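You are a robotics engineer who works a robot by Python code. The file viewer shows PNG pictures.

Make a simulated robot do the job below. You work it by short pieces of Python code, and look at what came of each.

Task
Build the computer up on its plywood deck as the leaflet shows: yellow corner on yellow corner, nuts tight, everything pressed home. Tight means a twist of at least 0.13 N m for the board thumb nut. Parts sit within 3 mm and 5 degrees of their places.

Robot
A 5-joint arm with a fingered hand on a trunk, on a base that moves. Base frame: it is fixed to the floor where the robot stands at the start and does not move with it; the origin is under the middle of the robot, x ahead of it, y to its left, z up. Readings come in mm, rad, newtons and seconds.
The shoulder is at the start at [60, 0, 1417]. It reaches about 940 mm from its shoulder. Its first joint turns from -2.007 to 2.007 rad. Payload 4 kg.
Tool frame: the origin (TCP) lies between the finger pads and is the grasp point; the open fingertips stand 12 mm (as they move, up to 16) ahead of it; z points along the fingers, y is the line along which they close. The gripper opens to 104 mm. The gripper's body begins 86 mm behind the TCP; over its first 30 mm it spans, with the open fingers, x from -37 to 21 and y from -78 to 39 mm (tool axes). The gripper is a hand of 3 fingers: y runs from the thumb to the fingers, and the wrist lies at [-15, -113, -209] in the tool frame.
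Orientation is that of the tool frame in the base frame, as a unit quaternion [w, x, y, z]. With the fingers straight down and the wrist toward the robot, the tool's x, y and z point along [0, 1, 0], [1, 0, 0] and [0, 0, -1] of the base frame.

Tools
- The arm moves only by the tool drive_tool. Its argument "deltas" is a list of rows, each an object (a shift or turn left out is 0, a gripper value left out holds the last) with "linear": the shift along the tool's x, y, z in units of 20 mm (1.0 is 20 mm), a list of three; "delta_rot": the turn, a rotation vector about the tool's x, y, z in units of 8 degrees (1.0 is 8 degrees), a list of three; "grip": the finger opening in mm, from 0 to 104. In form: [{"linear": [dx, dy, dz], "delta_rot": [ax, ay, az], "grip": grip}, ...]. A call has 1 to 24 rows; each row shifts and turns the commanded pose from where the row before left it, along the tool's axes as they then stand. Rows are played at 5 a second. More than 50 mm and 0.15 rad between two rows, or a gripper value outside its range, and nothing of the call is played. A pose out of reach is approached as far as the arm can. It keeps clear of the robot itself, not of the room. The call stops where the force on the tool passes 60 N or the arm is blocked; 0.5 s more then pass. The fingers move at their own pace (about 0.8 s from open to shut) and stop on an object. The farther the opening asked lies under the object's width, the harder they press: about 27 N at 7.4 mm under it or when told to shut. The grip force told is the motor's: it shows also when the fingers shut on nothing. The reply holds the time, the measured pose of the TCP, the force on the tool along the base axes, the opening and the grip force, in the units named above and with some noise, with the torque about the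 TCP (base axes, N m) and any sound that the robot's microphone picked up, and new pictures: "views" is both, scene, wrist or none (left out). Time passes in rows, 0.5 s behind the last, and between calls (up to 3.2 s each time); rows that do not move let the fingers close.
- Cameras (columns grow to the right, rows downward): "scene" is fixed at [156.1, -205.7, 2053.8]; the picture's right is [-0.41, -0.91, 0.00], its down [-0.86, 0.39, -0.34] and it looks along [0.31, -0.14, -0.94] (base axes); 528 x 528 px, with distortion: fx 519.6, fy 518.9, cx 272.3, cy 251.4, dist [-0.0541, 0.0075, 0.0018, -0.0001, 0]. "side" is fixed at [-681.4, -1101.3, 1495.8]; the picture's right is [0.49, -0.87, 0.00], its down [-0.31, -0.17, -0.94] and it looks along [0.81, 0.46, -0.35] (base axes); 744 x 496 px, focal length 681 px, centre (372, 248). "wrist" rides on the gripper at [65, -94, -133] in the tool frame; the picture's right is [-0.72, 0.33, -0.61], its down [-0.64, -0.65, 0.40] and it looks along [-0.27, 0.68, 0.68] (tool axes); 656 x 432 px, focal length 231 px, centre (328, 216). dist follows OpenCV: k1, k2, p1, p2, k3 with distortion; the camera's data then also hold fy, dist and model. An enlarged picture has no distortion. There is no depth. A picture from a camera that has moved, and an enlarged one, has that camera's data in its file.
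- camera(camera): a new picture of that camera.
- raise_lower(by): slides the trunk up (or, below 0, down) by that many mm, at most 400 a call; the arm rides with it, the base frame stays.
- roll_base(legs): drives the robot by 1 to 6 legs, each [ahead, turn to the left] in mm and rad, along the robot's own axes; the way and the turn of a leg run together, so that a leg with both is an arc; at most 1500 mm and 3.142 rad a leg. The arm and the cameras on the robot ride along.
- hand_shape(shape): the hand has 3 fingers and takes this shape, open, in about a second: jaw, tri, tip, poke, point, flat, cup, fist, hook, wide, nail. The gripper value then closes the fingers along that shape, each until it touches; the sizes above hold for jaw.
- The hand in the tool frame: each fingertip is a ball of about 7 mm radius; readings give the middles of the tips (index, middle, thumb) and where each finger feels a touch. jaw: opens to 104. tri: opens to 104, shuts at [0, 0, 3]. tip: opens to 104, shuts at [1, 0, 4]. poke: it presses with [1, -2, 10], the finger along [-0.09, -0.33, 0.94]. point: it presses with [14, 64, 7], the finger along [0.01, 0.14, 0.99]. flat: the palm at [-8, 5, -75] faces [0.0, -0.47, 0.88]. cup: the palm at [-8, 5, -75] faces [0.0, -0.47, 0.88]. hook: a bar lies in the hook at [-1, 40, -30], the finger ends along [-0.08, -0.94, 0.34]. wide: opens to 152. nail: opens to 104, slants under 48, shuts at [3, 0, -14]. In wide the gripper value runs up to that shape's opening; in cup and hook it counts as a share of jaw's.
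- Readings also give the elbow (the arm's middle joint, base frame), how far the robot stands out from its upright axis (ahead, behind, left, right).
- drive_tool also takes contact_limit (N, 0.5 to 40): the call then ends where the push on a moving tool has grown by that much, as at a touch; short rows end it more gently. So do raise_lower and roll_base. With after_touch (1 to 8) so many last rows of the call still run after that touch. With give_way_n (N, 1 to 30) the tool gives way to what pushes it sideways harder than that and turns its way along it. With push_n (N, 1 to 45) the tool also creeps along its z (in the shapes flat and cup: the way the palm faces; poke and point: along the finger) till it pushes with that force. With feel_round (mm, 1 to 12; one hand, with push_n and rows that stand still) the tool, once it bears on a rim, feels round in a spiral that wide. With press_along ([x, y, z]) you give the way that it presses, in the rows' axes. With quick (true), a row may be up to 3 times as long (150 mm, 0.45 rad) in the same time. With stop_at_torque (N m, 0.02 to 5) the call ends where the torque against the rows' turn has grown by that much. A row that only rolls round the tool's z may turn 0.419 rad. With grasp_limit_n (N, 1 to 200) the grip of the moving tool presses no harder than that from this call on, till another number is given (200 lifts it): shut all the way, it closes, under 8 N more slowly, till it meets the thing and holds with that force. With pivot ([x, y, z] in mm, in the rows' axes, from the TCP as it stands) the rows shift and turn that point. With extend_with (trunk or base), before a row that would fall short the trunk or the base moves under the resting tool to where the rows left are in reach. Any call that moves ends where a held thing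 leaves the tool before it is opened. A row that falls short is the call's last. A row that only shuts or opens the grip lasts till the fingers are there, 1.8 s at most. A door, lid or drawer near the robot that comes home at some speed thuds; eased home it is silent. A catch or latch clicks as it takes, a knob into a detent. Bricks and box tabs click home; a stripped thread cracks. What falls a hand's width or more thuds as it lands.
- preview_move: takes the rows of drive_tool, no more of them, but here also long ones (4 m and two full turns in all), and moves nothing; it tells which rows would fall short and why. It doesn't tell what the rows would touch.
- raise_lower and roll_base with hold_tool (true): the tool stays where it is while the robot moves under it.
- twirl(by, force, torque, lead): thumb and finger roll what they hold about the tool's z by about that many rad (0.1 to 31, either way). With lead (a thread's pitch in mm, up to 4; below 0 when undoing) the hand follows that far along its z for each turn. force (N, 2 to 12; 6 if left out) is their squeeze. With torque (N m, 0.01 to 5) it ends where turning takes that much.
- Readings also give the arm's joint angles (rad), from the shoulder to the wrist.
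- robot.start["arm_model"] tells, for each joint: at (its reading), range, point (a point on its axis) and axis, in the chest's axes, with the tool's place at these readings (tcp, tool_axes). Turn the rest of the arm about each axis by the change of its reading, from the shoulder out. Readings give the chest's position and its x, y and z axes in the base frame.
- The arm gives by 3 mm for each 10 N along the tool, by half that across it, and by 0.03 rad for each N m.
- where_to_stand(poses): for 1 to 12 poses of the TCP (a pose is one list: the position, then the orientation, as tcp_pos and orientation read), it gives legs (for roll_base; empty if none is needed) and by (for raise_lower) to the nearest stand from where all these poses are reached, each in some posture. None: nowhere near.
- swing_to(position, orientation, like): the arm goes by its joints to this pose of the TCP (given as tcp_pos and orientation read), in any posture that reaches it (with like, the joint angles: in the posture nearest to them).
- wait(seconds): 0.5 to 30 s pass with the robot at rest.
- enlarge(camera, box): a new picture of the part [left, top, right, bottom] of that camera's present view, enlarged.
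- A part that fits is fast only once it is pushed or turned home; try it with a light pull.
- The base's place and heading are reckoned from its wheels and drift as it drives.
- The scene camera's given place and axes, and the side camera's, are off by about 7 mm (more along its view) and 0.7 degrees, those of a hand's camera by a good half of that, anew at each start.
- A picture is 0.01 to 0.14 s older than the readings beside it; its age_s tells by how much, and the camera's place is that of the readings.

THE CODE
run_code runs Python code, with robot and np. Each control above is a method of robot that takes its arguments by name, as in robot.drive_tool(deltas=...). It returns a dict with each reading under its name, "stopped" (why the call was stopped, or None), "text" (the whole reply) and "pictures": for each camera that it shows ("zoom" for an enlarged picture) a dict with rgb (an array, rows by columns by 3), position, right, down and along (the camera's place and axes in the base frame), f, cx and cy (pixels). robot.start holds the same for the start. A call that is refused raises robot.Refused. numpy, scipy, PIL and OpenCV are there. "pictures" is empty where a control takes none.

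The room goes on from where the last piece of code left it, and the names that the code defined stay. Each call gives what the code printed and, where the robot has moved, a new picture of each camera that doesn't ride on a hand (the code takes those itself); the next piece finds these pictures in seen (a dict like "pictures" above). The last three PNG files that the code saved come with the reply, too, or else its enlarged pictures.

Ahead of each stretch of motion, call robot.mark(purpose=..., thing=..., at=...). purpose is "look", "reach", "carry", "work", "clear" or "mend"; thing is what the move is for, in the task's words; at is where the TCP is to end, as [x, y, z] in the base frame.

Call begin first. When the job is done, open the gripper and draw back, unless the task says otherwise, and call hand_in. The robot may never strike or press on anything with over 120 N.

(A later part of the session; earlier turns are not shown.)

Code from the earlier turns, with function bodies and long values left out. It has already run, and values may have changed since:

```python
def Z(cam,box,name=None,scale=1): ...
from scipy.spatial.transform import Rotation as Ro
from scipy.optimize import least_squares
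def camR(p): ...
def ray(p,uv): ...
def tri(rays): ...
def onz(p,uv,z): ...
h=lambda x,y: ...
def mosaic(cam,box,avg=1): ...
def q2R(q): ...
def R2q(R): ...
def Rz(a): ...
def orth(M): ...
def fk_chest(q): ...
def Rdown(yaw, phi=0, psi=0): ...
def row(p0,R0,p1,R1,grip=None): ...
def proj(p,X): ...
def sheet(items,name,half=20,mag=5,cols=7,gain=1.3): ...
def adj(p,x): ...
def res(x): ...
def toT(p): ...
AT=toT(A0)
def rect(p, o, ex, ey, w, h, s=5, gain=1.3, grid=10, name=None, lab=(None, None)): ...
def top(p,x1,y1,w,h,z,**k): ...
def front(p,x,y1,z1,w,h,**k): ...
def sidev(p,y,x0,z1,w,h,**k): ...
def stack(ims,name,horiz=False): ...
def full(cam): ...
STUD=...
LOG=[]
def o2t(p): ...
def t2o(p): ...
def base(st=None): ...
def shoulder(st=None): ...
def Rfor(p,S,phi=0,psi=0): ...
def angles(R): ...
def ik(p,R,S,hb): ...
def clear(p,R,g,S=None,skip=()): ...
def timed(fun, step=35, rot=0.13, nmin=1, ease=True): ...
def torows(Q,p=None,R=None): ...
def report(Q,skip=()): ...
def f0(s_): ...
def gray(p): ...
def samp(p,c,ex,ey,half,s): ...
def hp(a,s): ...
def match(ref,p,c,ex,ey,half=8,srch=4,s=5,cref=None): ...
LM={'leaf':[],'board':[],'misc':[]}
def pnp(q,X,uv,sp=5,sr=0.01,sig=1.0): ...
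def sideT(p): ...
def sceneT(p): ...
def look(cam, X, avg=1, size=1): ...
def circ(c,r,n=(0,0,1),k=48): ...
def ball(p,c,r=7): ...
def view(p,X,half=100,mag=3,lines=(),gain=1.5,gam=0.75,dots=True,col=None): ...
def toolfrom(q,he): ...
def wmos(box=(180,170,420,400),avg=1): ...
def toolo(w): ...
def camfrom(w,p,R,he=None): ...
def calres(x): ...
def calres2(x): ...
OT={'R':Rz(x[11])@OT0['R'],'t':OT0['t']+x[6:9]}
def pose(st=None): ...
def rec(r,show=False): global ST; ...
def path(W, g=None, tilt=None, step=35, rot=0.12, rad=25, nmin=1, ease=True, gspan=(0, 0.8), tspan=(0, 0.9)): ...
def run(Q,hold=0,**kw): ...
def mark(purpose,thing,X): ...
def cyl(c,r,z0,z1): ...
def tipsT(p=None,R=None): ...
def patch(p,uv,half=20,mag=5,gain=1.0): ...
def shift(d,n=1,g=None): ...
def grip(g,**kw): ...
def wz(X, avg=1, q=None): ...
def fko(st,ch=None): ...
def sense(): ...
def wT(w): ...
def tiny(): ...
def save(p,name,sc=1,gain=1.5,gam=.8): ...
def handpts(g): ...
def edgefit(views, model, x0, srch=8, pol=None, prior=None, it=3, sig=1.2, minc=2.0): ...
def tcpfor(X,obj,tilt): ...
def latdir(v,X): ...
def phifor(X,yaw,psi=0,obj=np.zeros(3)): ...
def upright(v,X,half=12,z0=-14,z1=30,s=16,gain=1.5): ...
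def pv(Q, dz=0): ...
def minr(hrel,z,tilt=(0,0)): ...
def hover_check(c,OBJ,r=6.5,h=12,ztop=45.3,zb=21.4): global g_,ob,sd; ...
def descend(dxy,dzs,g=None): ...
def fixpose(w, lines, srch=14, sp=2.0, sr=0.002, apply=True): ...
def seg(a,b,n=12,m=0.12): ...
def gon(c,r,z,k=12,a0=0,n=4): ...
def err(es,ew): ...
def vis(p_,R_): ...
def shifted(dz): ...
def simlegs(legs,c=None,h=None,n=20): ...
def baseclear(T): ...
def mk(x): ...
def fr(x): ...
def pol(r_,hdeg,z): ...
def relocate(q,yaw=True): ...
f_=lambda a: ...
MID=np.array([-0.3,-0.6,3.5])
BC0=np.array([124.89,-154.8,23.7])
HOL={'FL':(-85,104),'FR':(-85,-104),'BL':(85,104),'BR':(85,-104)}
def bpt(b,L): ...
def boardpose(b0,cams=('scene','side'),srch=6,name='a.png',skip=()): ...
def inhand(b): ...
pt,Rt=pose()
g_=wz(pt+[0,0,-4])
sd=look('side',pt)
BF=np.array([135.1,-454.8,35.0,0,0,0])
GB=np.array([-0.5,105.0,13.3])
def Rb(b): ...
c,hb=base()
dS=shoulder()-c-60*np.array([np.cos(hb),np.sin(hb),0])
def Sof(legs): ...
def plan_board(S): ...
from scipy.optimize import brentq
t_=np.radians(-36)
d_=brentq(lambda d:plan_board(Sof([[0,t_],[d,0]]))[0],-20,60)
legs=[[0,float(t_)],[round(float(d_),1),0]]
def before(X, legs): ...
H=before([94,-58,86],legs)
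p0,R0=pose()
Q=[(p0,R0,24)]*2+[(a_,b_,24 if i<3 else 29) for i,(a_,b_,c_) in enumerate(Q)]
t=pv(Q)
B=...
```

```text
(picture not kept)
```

```python
ims=[]
for k,c_ in STUD.items():
    v=look('side',np.r_[c_,33]);ims.append(view(v,np.r_[c_,33],45,4,cyl(c_,6.5,21.4,33.4)+cyl(c_,2,43.4,43.4)))
stack(ims,'b.png',True)
X=bpt(B,GB);ph=phifor(X,np.radians(-90+B[5]),np.radians(-12),MID);BTILT=(ph,np.radians(-12));G=tcpfor(X,MID,BTILT)+[0,0.3,0.5];print(G,np.degrees(ph))
run(path([G+[0,0,24],G],tilt=BTILT,g=29,step=12,rad=10,tspan=(0,.5),gspan=(0,.3)),contact_limit=4)
r=grip(0);B=boardpose(B,name=None)
p0,R0=pose();S=shoulder();T0=angles(R0)[1:];dR=Rfor(p0,S,*T0).T@R0
Q=[(p0+[0,0,dz],Rfor(p0+[0,0,dz],S,T0[0],T0[1]-np.radians(dp))@dR,None) for dz,dp in [(1,3),(3,6),(7,7.7),(14,7.8),(22,7.8),(29,7.8),(32,7.8)]]
mark('carry','board',bpt(BF,GB))
run(Q,hold=1);print(OT['R']@np.array(ST['moment']))
B=boardpose(B+[0,0,32,0,0,0]);IH1=inhand(B)
```

```text
[ 94.39 -46.78  41.  ] 5.737774020492755
T [ 94.32 -45.53  38.6 ] ypp [-92.04   5.73 -12.13] F [0.49 0.1  0.3 ] gap 27.3 gf 0.0
T [ 94.32 -45.52  38.19] ypp [-92.03   5.72 -12.02] F [-0.12  0.59 -0.4 ] gap 14.1 gf 27.7 mean force: [-0.09, -0.41, 0.16] touch: [[10.1, 10.7, 2.3], [-7.4, 11.1, 2.9], [1.1, -9.3, 4.0]]
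board [  91.29 -152.04   23.62    0.      0.     -2.15] (392, 391, 0.02) 8 holes {'FL': [10.3, -44.9, 23.6], 'FR': [2.4, -252.8, 23.6], 'BL': [180.1, -51.3, 23.6], 'BR': [172.3, -259.2, 23.6]}
T [ 94.61 -45.92  66.54] ypp [-91.38   5.76 -19.67] F [-0.02  0.61 -3.6 ] gap 13.5 gf 27.6 touch: [[10.0, 11.8, 3.7], [-7.9, 11.7, 2.7], [0.5, -8.7, 4.3]]
[0.37 0.04 0.02]
board [  95.95 -153.14   54.47   -1.48    0.33    0.18] (343, 343, 0.23) 7 holes {'FL': [10.6, -49.4, 52.3], 'FR': [11.3, -257.4, 57.6], 'BL': [180.6, -48.9, 51.3], 'BR': [181.3, -256.8, 56.7]}
at 124 s; pictures: scene, side, b.png, a.png
```

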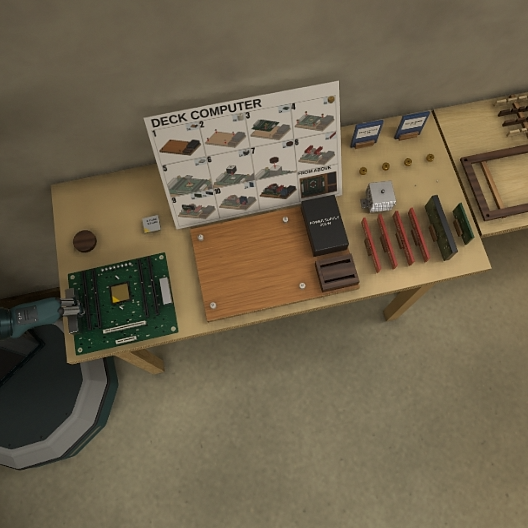

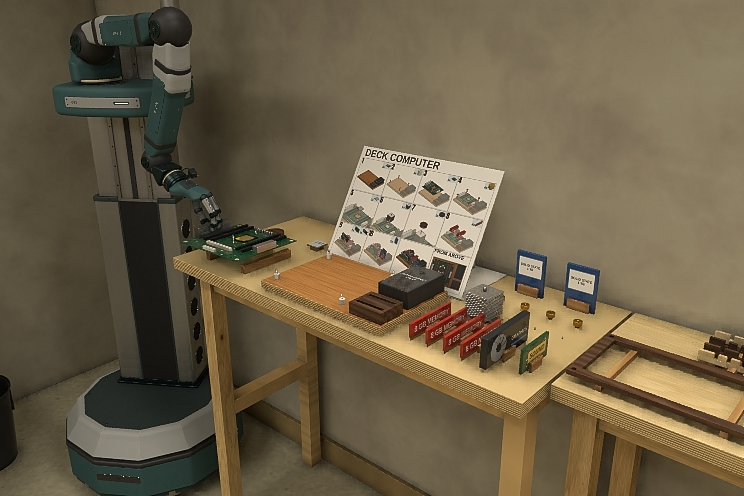

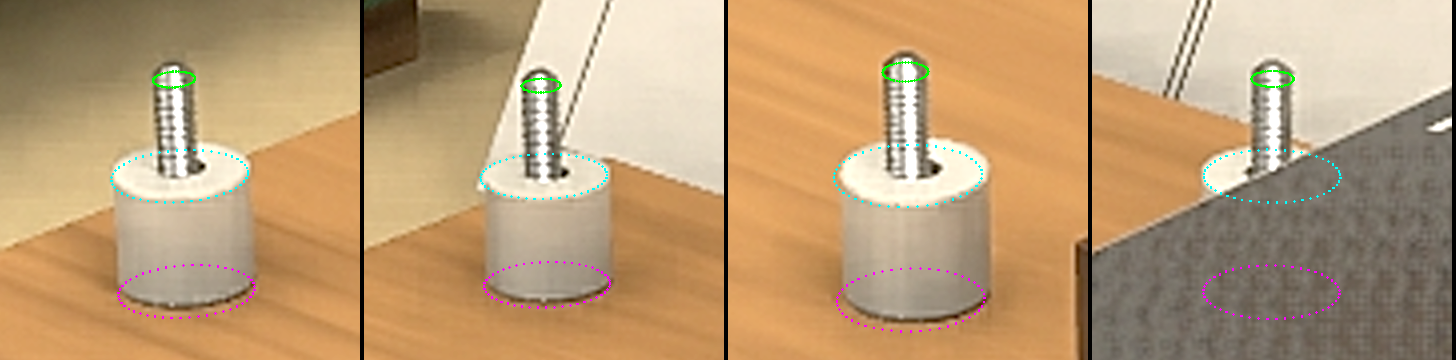

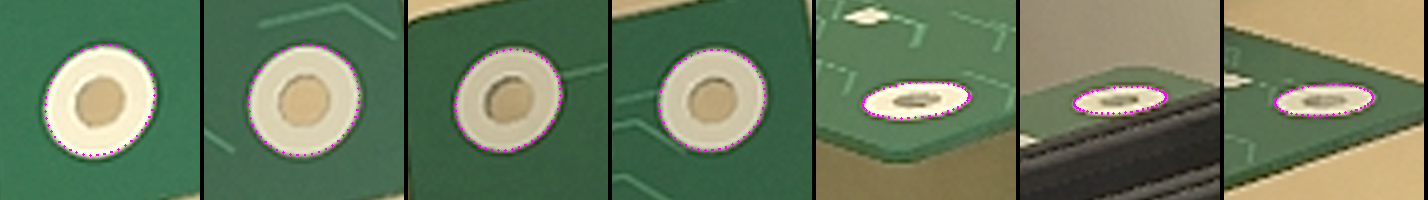

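```python
HL=np.array([[*HOL[k],0] for k in ('FL','FR','BL','BR')],float)
def place_board(IH,S,zc,tiltx=0,wz_=0.15,tilty=0):
    tgt=bpt(np.r_[BF[:2],zc,tiltx,tilty,0],HL)
    def H(x):
        R_=Rfor(x[:3],S,x[3],x[4]);return x[:3]+(IH[0]+HL@IH[1].T)@R_.T
    s_=least_squares(lambda x:((H(x)-tgt)*[1,1,wz_]).ravel(),np.r_[135,-350,60,angles(pose()[1])[1:]],x_scale=[1,1,1,.01,.01])
    return s_.x,H(s_.x)-tgt
def yaw_at(S):
    x,e=place_board(IH1,S,53,wz_=30);return np.degrees(Ro.from_matrix(Rfor(x[:3],S,x[3],x[4])@IH1[1]).as_rotvec())
c,hb=base();dS=shoulder()-c-60*np.array([np.cos(hb),np.sin(hb),0])
print(yaw_at(shoulder()))
d_=brentq(lambda d:yaw_at(Sof([[d,0]]))[2]+0.7,-90,10);print(d_,Sof([[d_,0]]),baseclear(simlegs([[d_,0]])))
rec(robot.roll_base(legs=[[round(float(d_),1),0]]))
B=boardpose(B+[-0.83*d_,-.56*d_,0,0,0,0],name=None);IH2=inhand(B);print(ST['time_s'],IH2[0]-IH1[0],np.degrees(Ro.from_matrix(IH2[1]@IH1[1].T).as_rotvec()))
x,e=place_board(IH2,shoulder(),53);print(x[:3],np.degrees(x[3:]),np.degrees(angles(pose()[1])),e)
tiny()
```

```text
[ 0.   -0.    1.12]
-30.70474286338147 [ 72.27 366.93 513.75] {'legL': 124, 'legR': 1053, 'bin': 170, 'wall': 38}
T [120.44 -27.78  66.64] ypp [-91.38   5.74 -19.56] F [ 0.22 -0.06 -4.9 ] gap 12.3 gf 27.5 touch: [[9.0, 13.0, 2.8], [-9.6, 11.6, 3.8], [0.7, -9.1, 4.7]]
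board [ 113.06 -136.26   49.99    0.69   -1.29   -4.12] (196, 196, 0.22) 4 holes {'FL': [35.8, -26.4, 49.4], 'FR': [20.8, -233.9, 46.8], 'BL': [205.3, -38.7, 53.2], 'BR': [190.4, -246.1, 50.5]}
125.8 [-9.09 -0.05  3.73] [1.61 0.1  4.77]
[ 136.54 -345.85   68.11] [ -0.99 -19.92] [-91.38   5.74 -19.56] [[ 0.51  0.13  7.36]
 [ 0.21  0.13  7.56]
 [-0.15 -0.13 -7.56]
 [-0.44 -0.13 -7.36]]
at 126 s; pictures: scene, side, t.png
```

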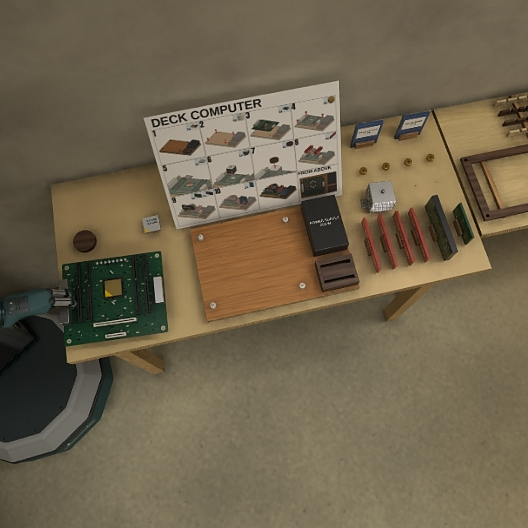

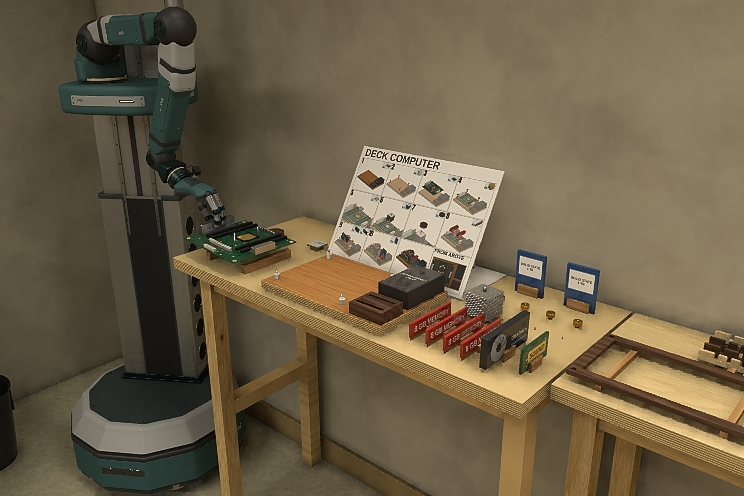

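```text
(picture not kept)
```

```python
B=boardpose(B);IH3=inhand(B);print(IH3[0]-IH1[0],np.degrees(Ro.from_matrix(IH3[1]@IH1[1].T).as_rotvec()),ST['fingertips'],[IH3[1].T@(np.array(t)-IH3[0]) for t in ST['touch']])
pt=pose()[0];a=look('scene',pt);sd=look('side',pt);g_=wz(pt)
stack([view(g_,pt,200,1.2),view(sd,pt,120,2),view(a,pt,120,2)],'b.png',True)
```

```text
board [ 113.04 -136.32   49.13    1.18   -1.3    -4.1 ] (391, 391, 0.22) 8 holes {'FL': [35.7, -26.5, 49.5], 'FR': [20.9, -233.9, 45.1], 'BL': [205.2, -38.7, 53.2], 'BR': [190.4, -246.1, 48.8]}
[-9.19 -0.29  4.55] [2.1  0.1  4.79] [[9.4, 17.8, 5.3], [-10.1, 15.4, 5.2], [2.7, -12.9, 1.0]] [array([ 9.87, 96.76, 17.82]), array([-8.6 , 96.19, 15.07]), array([  0.64, 116.05,   7.64])]
at 126 s; pictures: a.png, b.png
```

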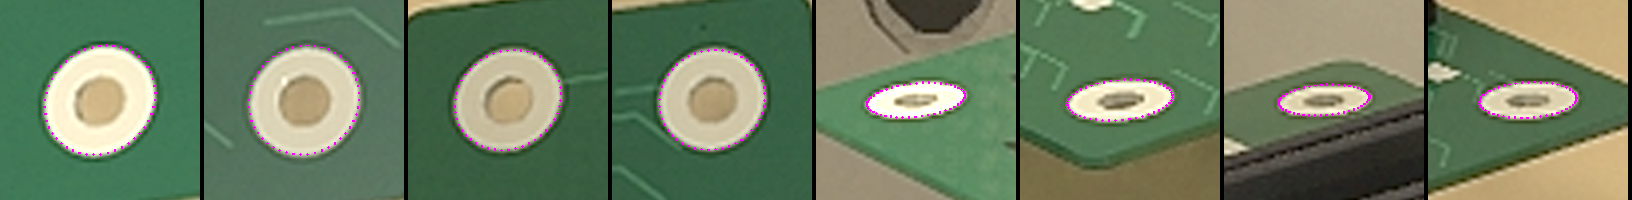

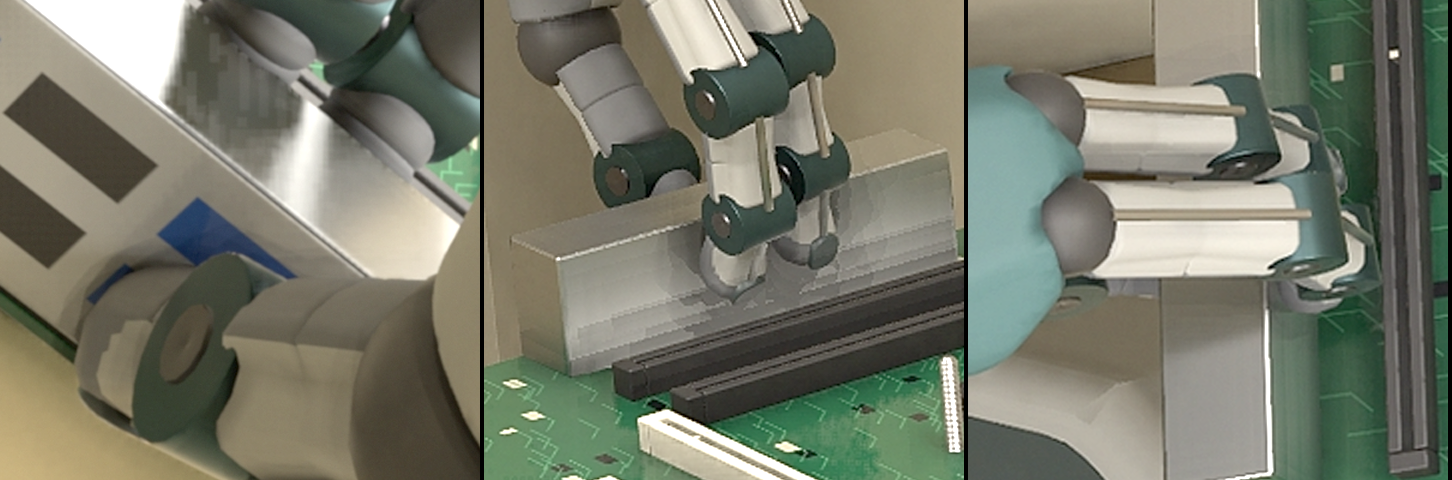

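```python
def board_at(IH,p_,R_): return np.r_[p_+R_@IH[0],np.degrees(Ro.from_matrix(R_@IH[1]).as_rotvec())]
def hole_to(IH,key,X,phi,pitch):
    # hand pose that puts one hole at X with the board pitched (deg about table x)
    S=shoulder();ob_=IH[0]+IH[1]@np.array([*HOL[key],0.])
    def at(ps):
        p_=tcpfor(X,ob_,(phi,ps));return p_,Rfor(p_,S,phi,ps)
    ps=brentq(lambda ps:board_at(IH,*at(ps))[3]-pitch,-.6,0);p_,R_=at(ps);return p_,(phi,ps),board_at(IH,p_,R_)
G,TL,b=hole_to(IH3,'BL',np.r_[STUD['BL'],52],np.radians(2.5),-2.5);print(G,np.degrees(TL),b,bpt(b,HL))
p0,R0=pose();S=shoulder();T0=angles(R0)[1:];dR=Rfor(p0,S,*T0).T@R0
Q=[];N=17
for i in range(1,N+1):
    u=i/N;s_=u**3*(10-15*u+6*u*u);k=min(1,i/5);k=k*k*(3-2*k)
    p_=p0+(G-p0)*s_;p_[2]=p0[2]+(G[2]-p0[2])*k+4*np.sin(np.pi*u)
    Q.append((p_,Rfor(p_,S,T0[0]+(TL[0]-T0[0])*s_,T0[1]+(TL[1]-T0[1])*k)@dR,None))
print([bpt(board_at(IH3,q_[0],q_[1]),HL)[:,2].min().round(1) for q_ in Q]);t=pv(Q);print(t)
if t.startswith('every'):
    run(Q);B=boardpose(b,name=None);B=boardpose(B);IH4=inhand(B);print(np.degrees(Ro.from_matrix(IH4[1]@IH3[1].T).as_rotvec()))
```

```text
[ 135.83 -341.43   69.25] [  2.5  -23.14] [ 130.94 -451.02   58.89   -2.5     1.6    -2.39] [[  50.31 -343.62   56.6 ]
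 [  41.79 -551.25   65.79]
 [ 220.1  -350.8    52.  ]
 [ 211.57 -558.42   61.19]]
[np.float64(47.4), np.float64(51.9), np.float64(53.5), np.float64(55.0), np.float64(56.0), np.float64(56.8), np.float64(57.5), np.float64(58.1), np.float64(58.0), np.float64(57.3), np.float64(56.6), np.float64(55.9), np.float64(55.1), np.float64(54.3), np.float64(53.5), np.float64(52.8), np.float64(52.0)]
every row is in reach
T [ 134.34 -341.19   69.64] ypp [-88.74   2.53 -23.03] F [-0.2  -0.04 -3.8 ] gap 12.5 gf 27.1 touch: [[10.2, 10.6, 3.2], [-4.3, 10.3, 3.3], [2.8, -9.1, 3.9]]
board [ 137.81 -450.18   58.91   -2.99    2.68    1.74] (196, 196, 0.23) 4 holes {'FL': [49.7, -348.8, 57.6], 'FR': [56.2, -556.5, 68.3], 'BL': [219.4, -343.9, 49.5], 'BR': [226.0, -551.5, 60.2]}
board [ 137.81 -450.21   59.05   -3.04    2.7     1.73] (391, 391, 0.23) 8 holes {'FL': [49.7, -348.9, 57.7], 'FR': [56.2, -556.5, 68.6], 'BL': [219.4, -343.9, 49.5], 'BR': [225.9, -551.6, 60.4]}
[-0.34  0.56 -4.49]
at 130 s; pictures: scene, side, a.png
```

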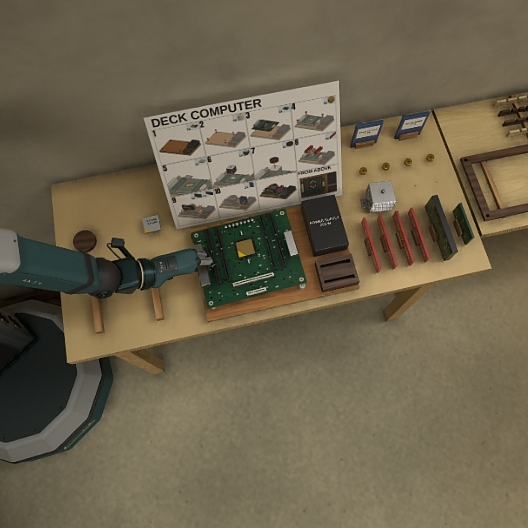

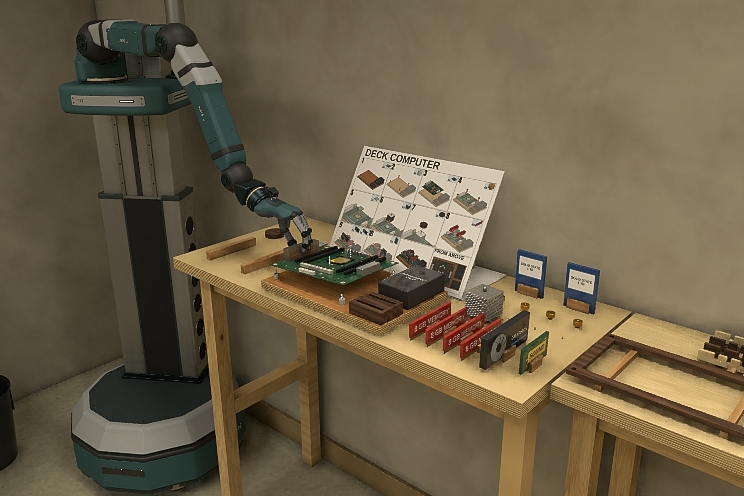

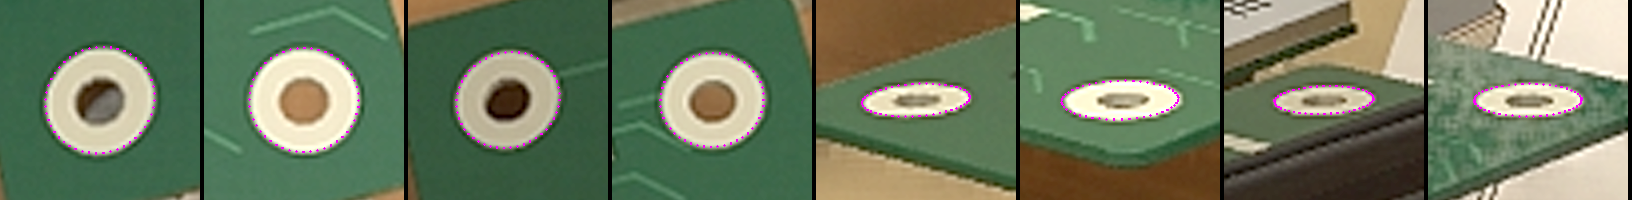

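```python
x,e=place_board(IH4,shoulder(),51.5,tiltx=-0.9,wz_=0.05);b=board_at(IH4,x[:3],Rfor(x[:3],shoulder(),*x[3:]));print(x[:3],np.degrees(x[3:]),b,bpt(b,HL))
def smooth(G,TL,N):
    p0,R0=pose();S=shoulder();T0=angles(R0)[1:];dR=Rfor(p0,S,*T0).T@R0;Q=[]
    for i in range(1,N+1):
        u=i/N;s_=u*u*(3-2*u);p_=p0+(np.array(G)-p0)*s_;Q.append((p_,Rfor(p_,S,*(T0+(np.array(TL)-T0)*s_))@dR,None))
    return Q
run(smooth(x[:3],x[3:],6));B=boardpose(b);IH5=inhand(B);print(np.degrees(Ro.from_matrix(IH5[1]@IH4[1].T).as_rotvec()))
print(bpt(B,HL)[:,:2]-np.array([STUD[k] for k in ('FL','FR','BL','BR')]))
```

```text
[ 134.3  -346.18   66.05] [  5.37 -20.89] [ 135.1  -454.8    51.5    -0.9     0.07   -0.  ] [[  50.1  -350.81   49.97]
 [  50.1  -558.79   53.25]
 [ 220.1  -350.81   49.75]
 [ 220.1  -558.79   53.03]]
T [ 135.15 -346.49   67.17] ypp [-91.56   5.35 -20.86] F [-0.35 -0.28 -3.8 ] gap 12.5 gf 26.6 touch: [[11.4, 10.6, 3.2], [-3.7, 10.0, 2.9], [4.3, -10.9, 3.7]]
board [ 127.03 -453.25   53.1    -1.74    0.39   -5.36] (195, 195, 0.22) 4 holes {'FL': [52.1, -341.8, 50.4], 'FR': [32.7, -548.8, 56.7], 'BL': [221.4, -357.7, 49.5], 'BR': [202.0, -564.7, 55.8]}
[-1.34 -2.11  4.78]
[[  2.01   9.  ]
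 [-17.4   10.  ]
 [  1.26  -6.9 ]
 [-18.15  -5.89]]
at 131 s; pictures: scene, side, a.png
```

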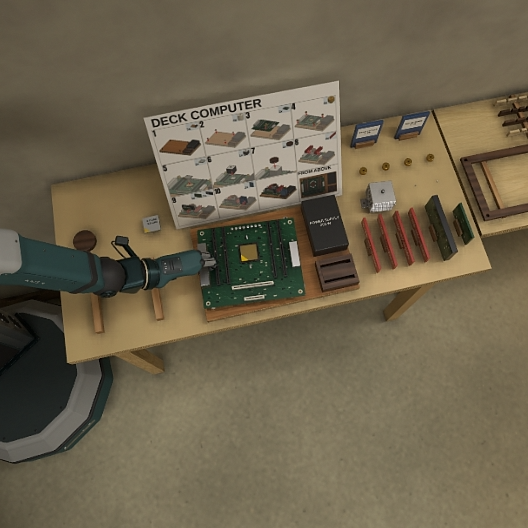

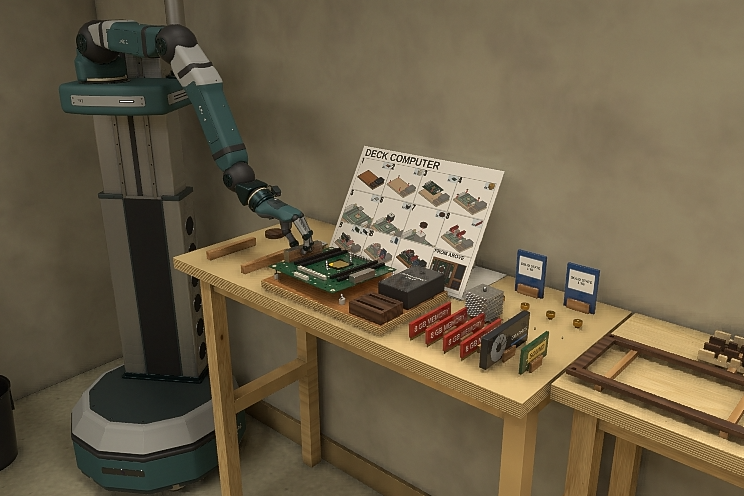

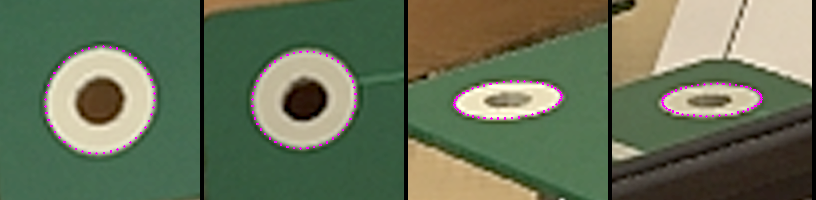

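```python
print([l['time_s'] for l in LOG[-5:]])
B=boardpose(B,name=None);print(ST['fingertips'])
G,TL,b=hole_to(IH4,'BL',np.r_[STUD['BL'],49],np.radians(2.6),-1.8);print(G,np.degrees(TL),b,bpt(b,HL))
run(smooth(G,TL,6),hold=2);B=boardpose(b,name=None);B=boardpose(B);IH6=inhand(B);print(np.degrees(Ro.from_matrix(IH6[1]@IH4[1].T).as_rotvec()))
STS=np.array([STUD[k] for k in ('FL','FR','BL','BR')]);print(bpt(B,HL)[:,:2]-STS)
```

```text
[122.6, 124.4, 125.8, 129.8, 131.5]
board [ 127.01 -453.31   52.98   -1.65    0.38   -5.39] (391, 374, 0.24) 8 holes {'FL': [52.1, -341.8, 50.4], 'FR': [32.6, -548.8, 56.5], 'BL': [221.4, -357.8, 49.5], 'BR': [201.9, -564.8, 55.6]}
[[10.3, 15.2, 3.8], [-4.0, 14.3, 3.8], [4.9, -15.1, 3.1]]
[ 135.01 -348.57   69.1 ] [  2.6  -21.79] [ 138.62 -457.34   56.15   -1.8     2.64    1.83] [[  50.37 -356.09   56.92]
 [  57.14 -563.88   63.29]
 [ 220.1  -350.8    49.  ]
 [ 226.88 -558.59   55.38]]
T [ 135.02 -349.33   69.06] ypp [-88.97   2.75 -22.05] F [-0.67  0.78 -3.9 ] gap 13.2 gf 27.4 mean force: [-0.32, 0.25, -4.03] touch: [[9.4, 11.8, 3.5], [-3.8, 10.4, 2.6], [3.6, -12.1, 3.8]]
board [ 124.92 -455.64   57.07   -2.9     2.75   -6.58] (98, 98, 0.02) 2 holes {'FL': [52.4, -342.6, 55.4], 'FR': [28.8, -549.0, 66.4], 'BL': [221.1, -362.3, 47.7], 'BR': [197.5, -568.7, 58.8]}
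board [ 125.09 -455.63   56.95   -2.96    2.9    -6.57] (392, 392, 0.23) 8 holes {'FL': [52.5, -342.6, 55.3], 'FR': [29.0, -549.0, 66.6], 'BL': [221.2, -362.3, 47.3], 'BR': [197.7, -568.6, 58.6]}
[-1.45 -3.3   7.4 ]
[[  2.41   8.17]
 [-21.1    9.82]
 [  1.08 -11.48]
 [-22.43  -9.84]]
at 133 s; pictures: scene, side, a.png
```

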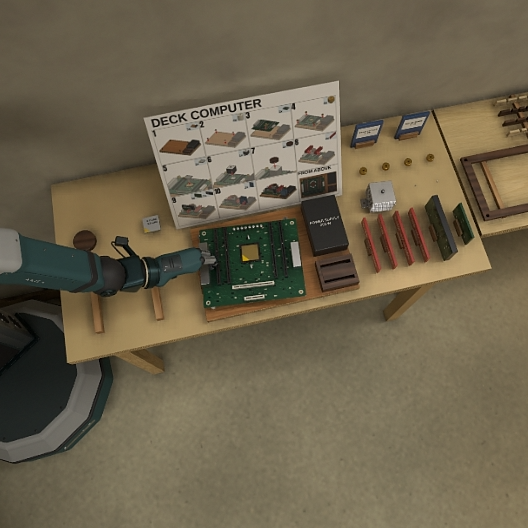

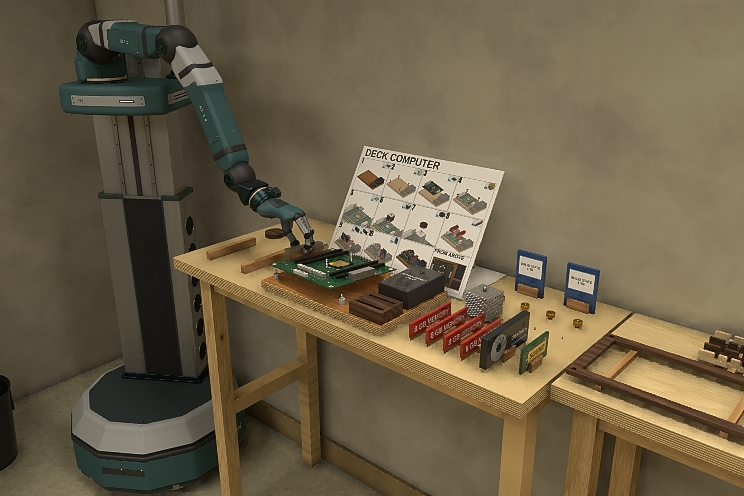

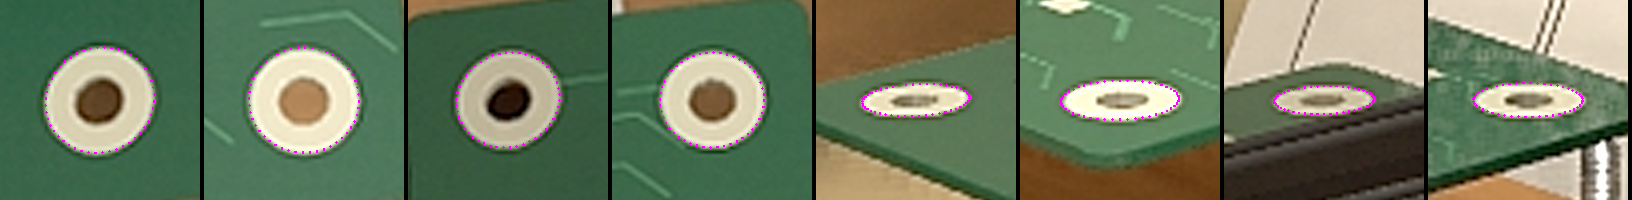

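```python
def quickB(b): 
    b=boardpose(b,name=None)
    return b
hBL=bpt(B,HL[2]);d=np.r_[STUD['BL'],48.3]-hBL;p0,R0=pose();TL=angles(R0)[1:]
Q=smooth(p0+d,TL,4);Q[0][0][2]=Q[1][0][2]=p0[2]+d[2]
run(Q);B=boardpose(B+np.r_[d,0,0,0]);e=bpt(B,HL[2])-np.r_[STUD['BL'],46.9];print('BL error',e,ST['time_s'],ST['fingertips'])
```

```text
T [ 135.63 -336.49   68.69] ypp [-88.86   2.75 -21.99] F [ 0.46 -1.23 -3.9 ] gap 12.0 gf 27.1 touch: [[10.4, 10.1, 2.7], [-4.8, 9.6, 2.3], [2.5, -11.8, 5.2]]
board [ 134.7  -445.19   59.8    -4.19    4.01   -0.11] (147, 147, 0.03) 3 holes {'FL': [49.8, -341.1, 58.1], 'FR': [50.0, -548.5, 73.3], 'BL': [219.4, -341.8, 46.3], 'BR': [219.6, -549.3, 61.5]}
BL error [-0.67  8.96 -0.64] 134.4 [[9.5, 14.0, 4.6], [-5.3, 14.0, 4.1], [2.7, -16.4, 2.7]]
at 134 s; pictures: scene, side, a.png
```

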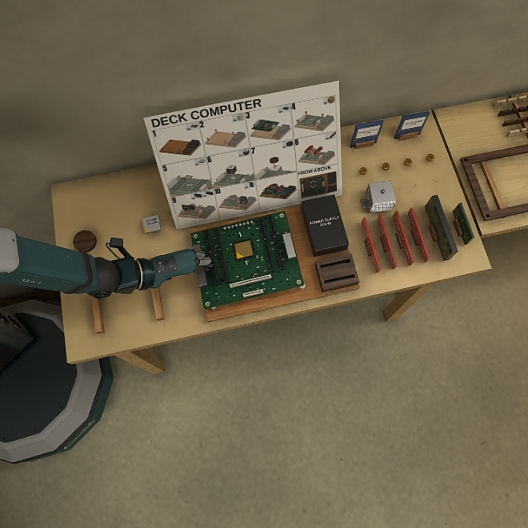

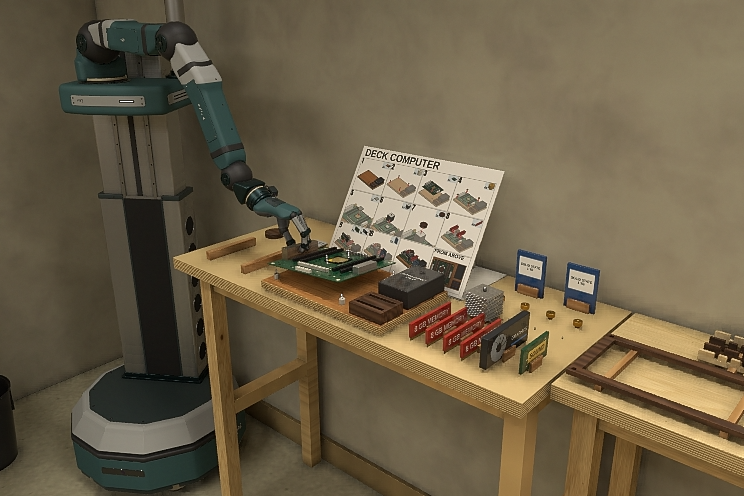

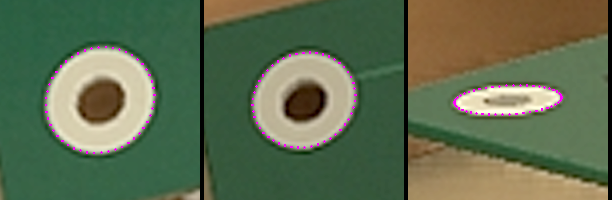

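```python
B=boardpose(B);print(bpt(B,HL)[:,:2]-STS,OT['R']@np.array(ST['moment']))
IH7=inhand(B);print([IH7[1].T@(np.array(t)-IH7[0]) for t in ST['touch']])
pt=pose()[0];sd=look('side',[170,-350,50]);g_=wz(np.r_[STUD['BL'],45]);a=look('scene',pt)
stack([view(g_,np.r_[STUD['BL'],45],200,1.2),view(sd,pt,120,2),view(a,pt,120,2)],'b.png',True)
```

```text
board [ 134.76 -445.22   60.23   -4.44    4.06   -0.08] (343, 331, 0.24) 7 holes {'FL': [49.8, -341.2, 58.2], 'FR': [50.1, -548.6, 74.3], 'BL': [219.4, -341.9, 46.2], 'BR': [219.7, -549.3, 62.3]}
[[-0.27  9.61]
 [ 0.02 10.24]
 [-0.7   8.92]
 [-0.41  9.54]] [ 0.34  0.01 -0.05]
[array([10.44, 97.66, 18.61]), array([-4.69, 97.75, 17.04]), array([  3.  , 117.52,   8.7 ])]
at 134 s; pictures: a.png, b.png
```

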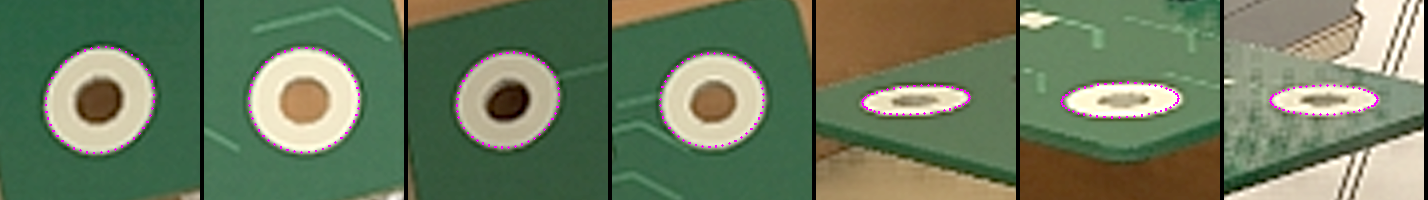

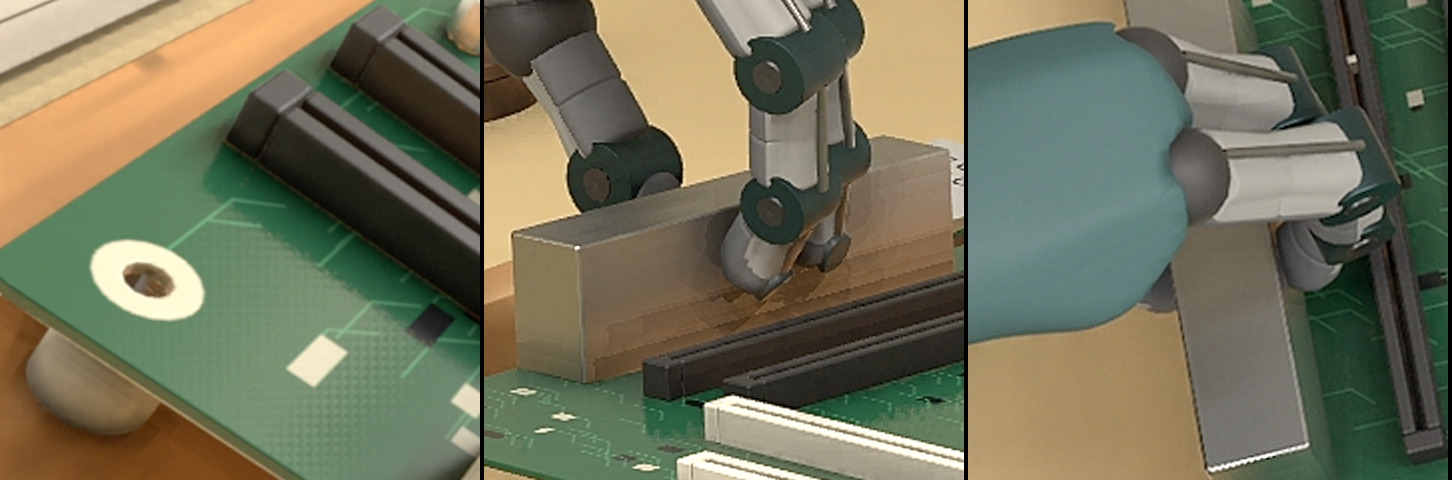

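```python
def fastB(b,cams=('scene',)):
    return boardpose(b,name=None,cams=cams)
for i in range(3):
    rec(robot.wait(seconds=0.5));B=boardpose(B,name=None);print(ST['time_s'],ST['fingertips'],OT['R']@np.array(ST['moment']))
tiny()
```

```text
T [ 135.74 -337.1    69.05] ypp [-88.85   2.75 -21.99] F [ 0.29  0.57 -4.1 ] gap 14.0 gf 27.0 mean force: [-0.13, 0.31, -3.68] touch: [[9.8, 11.1, 3.0], [-13.5, 9.7, 3.5], [-1.9, -11.2, 5.6]]
board [ 139.94 -444.6    59.27   -4.06    4.02    3.77] (385, 354, 0.26) 8 holes {'FL': [48.3, -346.5, 58.3], 'FR': [62.4, -553.5, 72.5], 'BL': [217.5, -335.7, 46.0], 'BR': [231.6, -542.7, 60.2]}
134.9 [[9.1, 14.7, 5.0], [-14.4, 14.1, 3.4], [-1.9, -13.8, 2.8]] [ 0.36 -0.03  0.07]
T [ 135.64 -336.65   68.34] ypp [-88.85   2.75 -21.94] F [-0.12  0.08 -4.1 ] gap 14.0 gf 26.7 mean force: [-0.01, -0.06, -3.83] touch: [[9.5, 14.6, 3.7], [-10.1, 11.6, 3.2], [2.2, -9.4, 3.9]]
board [ 128.69 -438.64   44.93    2.12    1.58   -6.16] (98, 98, 0.05) 2 holes {'FL': [55.4, -326.2, 51.1], 'FR': [33.0, -532.9, 43.7], 'BL': [224.4, -344.4, 46.1], 'BR': [202.0, -551.0, 38.7]}
135.4 [[10.6, 17.3, 4.1], [-9.3, 14.8, 4.6], [3.5, -14.9, 3.1]] [ 0.36  0.03 -0.01]
T [ 135.67 -337.1    69.05] ypp [-88.86   2.75 -21.99] F [-0.25 -0.26 -3.9 ] gap 13.9 gf 27.2 mean force: [0.01, 0.33, -4.28] touch: [[10.9, 14.0, 3.1], [-11.5, 10.9, 3.3], [0.5, -9.7, 3.5]]
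board [ 125.1  -444.33   47.62    2.18    2.78   -4.72] (391, 391, 0.23) 8 holes {'FL': [49.1, -333.8, 55.6], 'FR': [31.8, -541.0, 48.1], 'BL': [218.4, -347.7, 47.1], 'BR': [201.1, -554.8, 39.6]}
135.9 [[9.6, 16.2, 4.2], [-12.5, 15.0, 3.7], [1.9, -14.8, 3.0]] [ 0.29  0.01 -0.02]
at 136 s; pictures: scene, side, t.png
```

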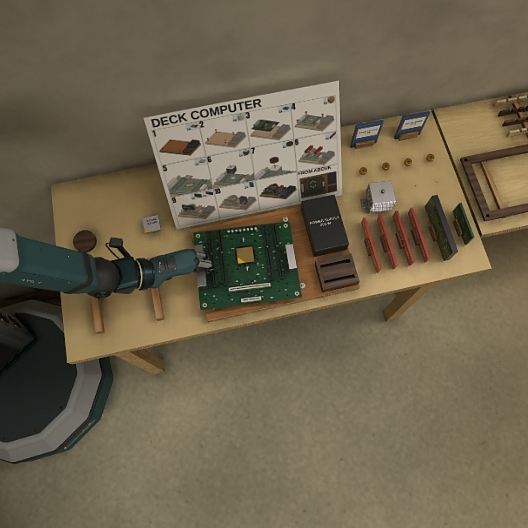

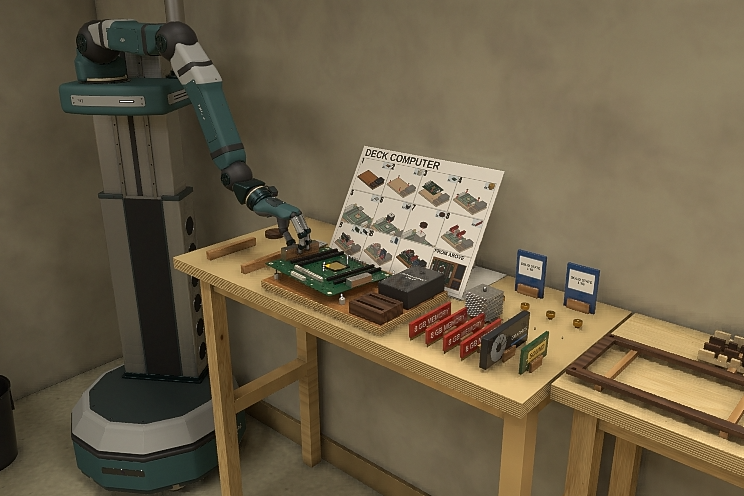

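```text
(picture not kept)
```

```python
p0,R0=pose();S=shoulder();T0=angles(R0)[1:];dR=Rfor(p0,S,*T0).T@R0
def mkQ(L): return [(p0+np.array(d,float),Rfor(p0+np.array(d,float),S,T0[0]+np.radians(df),T0[1]+np.radians(dp))@dR,None) for d,df,dp in L]
Q=mkQ([((0,-1,1),0,-1.7),((0,-4.5,1),0,-3),((0,-8.3,0),0,-3.2),((0,-8.5,-2),0,-3.2),((0,-8.5,-4),0,-3.2),((0,-8.5,-6),0,-3.2)])
run(Q,hold=2)
B=boardpose(np.r_[135,-453,54,-3,3,0],name=None);B=boardpose(B);print(bpt(B,HL)[:,:2]-STS,ST['fingertips'],OT['R']@np.array(ST['moment']))
g_=wz(np.r_[STUD['BL'],45]);view(g_,np.r_[STUD['BL'],45],200,1.2).save('b.png')
```

```text
T [ 134.49 -345.07   64.61] ypp [-88.79   2.62 -25.04] F [-0.26  0.25 -1.1 ] gap 12.8 gf 27.2 mean force: [0.04, -0.06, -1.21] touch: [[10.7, 12.0, 2.7], [-9.5, 10.7, 3.3], [-2.3, -10.9, 5.0]]
board [ 132.5  -452.63   49.     -1.33   -0.04    1.28] (294, 291, 0.23) 6 holes {'FL': [45.2, -350.6, 46.6], 'FR': [49.9, -558.5, 51.4], 'BL': [215.1, -346.8, 46.6], 'BR': [219.8, -554.7, 51.4]}
board [ 132.45 -452.65   49.09   -1.33    0.01    1.27] (390, 389, 0.02) 8 holes {'FL': [45.2, -350.6, 46.7], 'FR': [49.8, -558.5, 51.5], 'BL': [215.1, -346.8, 46.6], 'BR': [219.7, -554.7, 51.5]}
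[[-4.94  0.21]
 [-0.32  0.32]
 [-4.98  3.99]
 [-0.36  4.09]] [[10.9, 15.1, 4.4], [-11.0, 15.2, 5.6], [-2.2, -15.5, 2.8]] [0.3  0.05 0.  ]
at 138 s; pictures: scene, side, a.png, b.png
```

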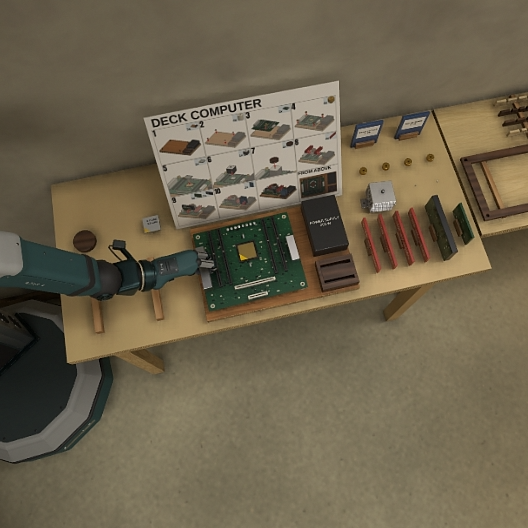

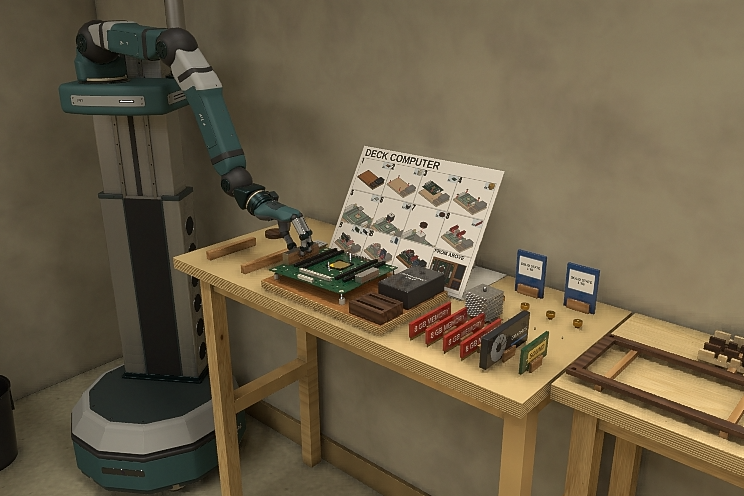

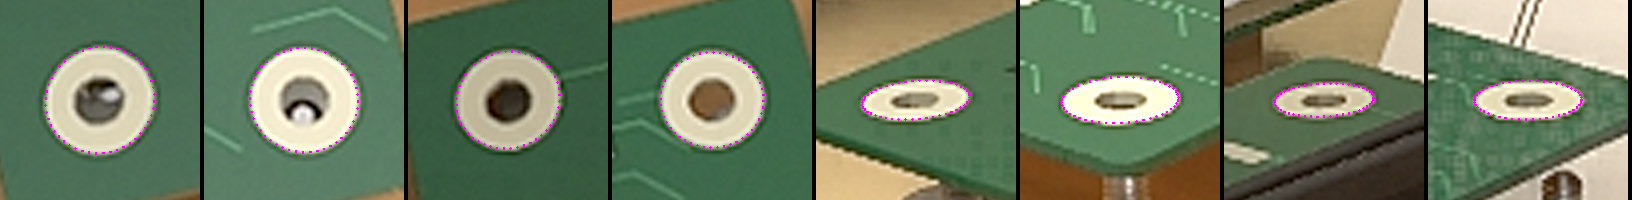

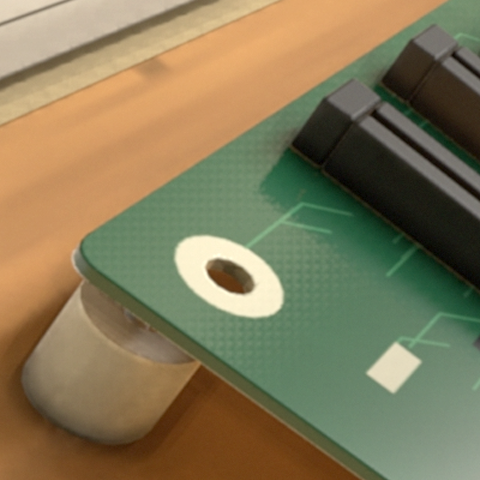

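```python
p0,R0=pose();S=shoulder();T0=angles(R0)[1:];dR=Rfor(p0,S,*T0).T@R0
Q=mkQ([((1,0,0),1.2,0),((2.3,0,-.3),2.4,0),((3.6,-.1,-.7),3.4,0),((4.8,-.2,-1.2),3.4,0),((5.5,-.2,-2),3.4,0)])
run(Q,hold=1)
B=boardpose(B+[3,0,-1,0,0,0],name=None);B=boardpose(B);print(bpt(B,HL)[:,:2]-STS,ST['fingertips'],OT['R']@np.array(ST['moment']))
```

```text
T [ 137.94 -346.22   64.76] ypp [-91.67   5.96 -25.35] F [-2.54  1.41  3.  ] gap 14.0 gf 27.3 touch: [[10.3, 11.9, 3.2], [-11.1, 9.8, 2.0], [-1.0, -12.1, 5.0]]
board [ 125.98 -452.57   52.21   -3.07   -0.13   -4.59] (245, 245, 0.04) 5 holes {'FL': [49.6, -342.3, 46.3], 'FR': [32.9, -549.3, 57.4], 'BL': [219.0, -355.8, 47.0], 'BR': [202.4, -562.9, 58.1]}
board [ 126.11 -452.53   52.17   -3.08   -0.13   -4.57] (392, 392, 0.03) 8 holes {'FL': [49.7, -342.2, 46.2], 'FR': [33.1, -549.3, 57.4], 'BL': [219.1, -355.8, 47.0], 'BR': [202.5, -562.8, 58.1]}
[[ -0.43   8.56]
 [-17.01   9.52]
 [ -0.97  -4.97]
 [-17.55  -4.01]] [[9.9, 15.8, 4.0], [-12.2, 13.9, 3.6], [-1.4, -15.6, 2.4]] [ 0.36  0.1  -0.01]
at 139 s; pictures: scene, side, a.png
```

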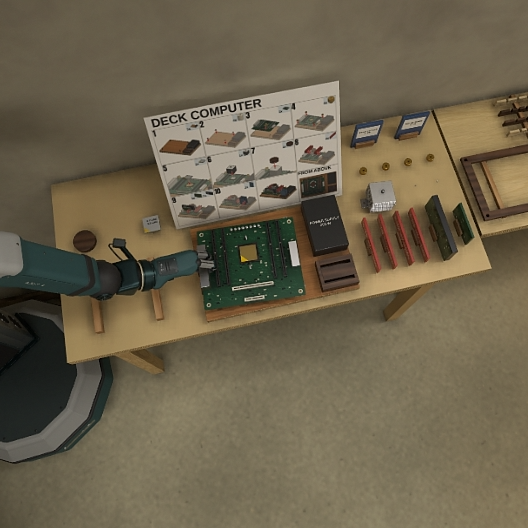

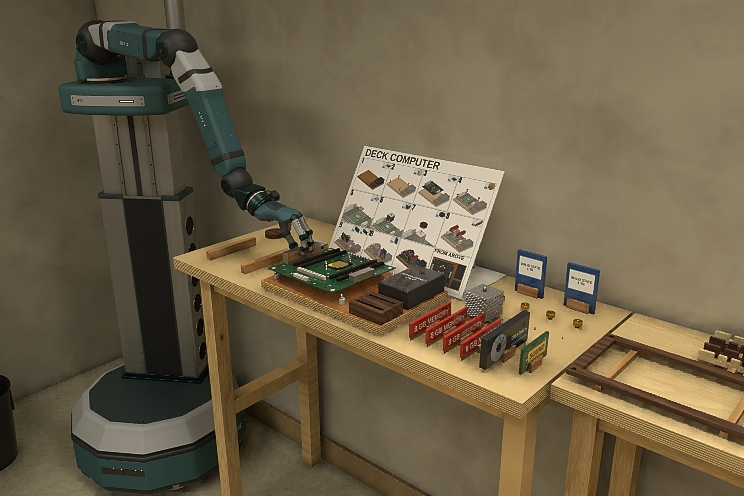

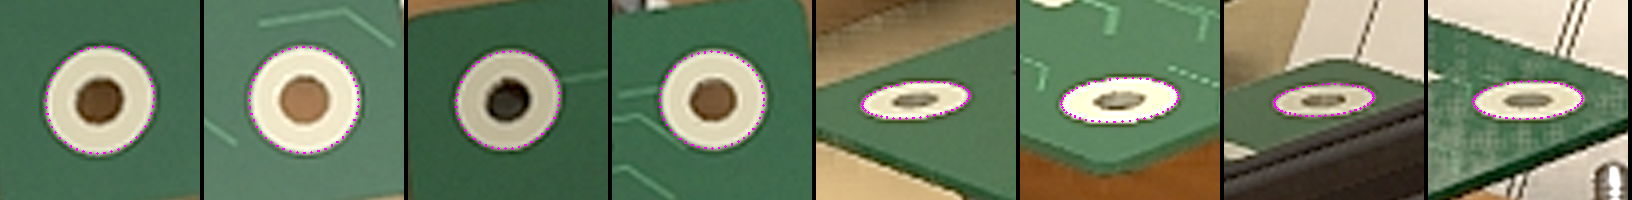

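```python
p0,R0=pose();S=shoulder();T0=angles(R0)[1:];dR=Rfor(p0,S,*T0).T@R0
Q=mkQ([((0,d,0),0,0) for d in (1.2,2.4,3.5,4.5,5.5)])
run(Q)
B=boardpose(B+[2,4,-1,0,0,1],name=None);B=boardpose(B);print(bpt(B,HL)[:,:2]-STS,ST['fingertips'],OT['R']@np.array(ST['moment']))
```

```text
T [ 139.97 -340.95   64.19] ypp [-91.48   5.97 -25.41] F [ 0.65 -0.68  3.2 ] gap 14.4 gf 27.2 touch: [[9.6, 11.6, 3.2], [-10.9, 10.1, 2.4], [-1.9, -11.2, 4.9]]
board [ 126.37 -448.55   52.84   -3.57   -0.17   -5.39] (391, 391, 0.24) 8 holes {'FL': [51.5, -337.2, 45.9], 'FR': [32.0, -543.9, 58.8], 'BL': [220.8, -353.2, 46.9], 'BR': [201.2, -559.9, 59.8]}
board [ 126.37 -448.55   52.83   -3.57   -0.17   -5.39] (392, 392, 0.23) 8 holes {'FL': [51.5, -337.2, 45.9], 'FR': [32.0, -543.9, 58.8], 'BL': [220.8, -353.2, 46.9], 'BR': [201.2, -559.9, 59.8]}
[[  1.41  13.56]
 [-18.13  14.88]
 [  0.66  -2.38]
 [-18.88  -1.06]] [[9.3, 16.3, 4.0], [-12.2, 13.9, 3.6], [-1.0, -14.5, 2.9]] [0.25 0.08 0.08]
at 140 s; pictures: scene, side, a.png
```

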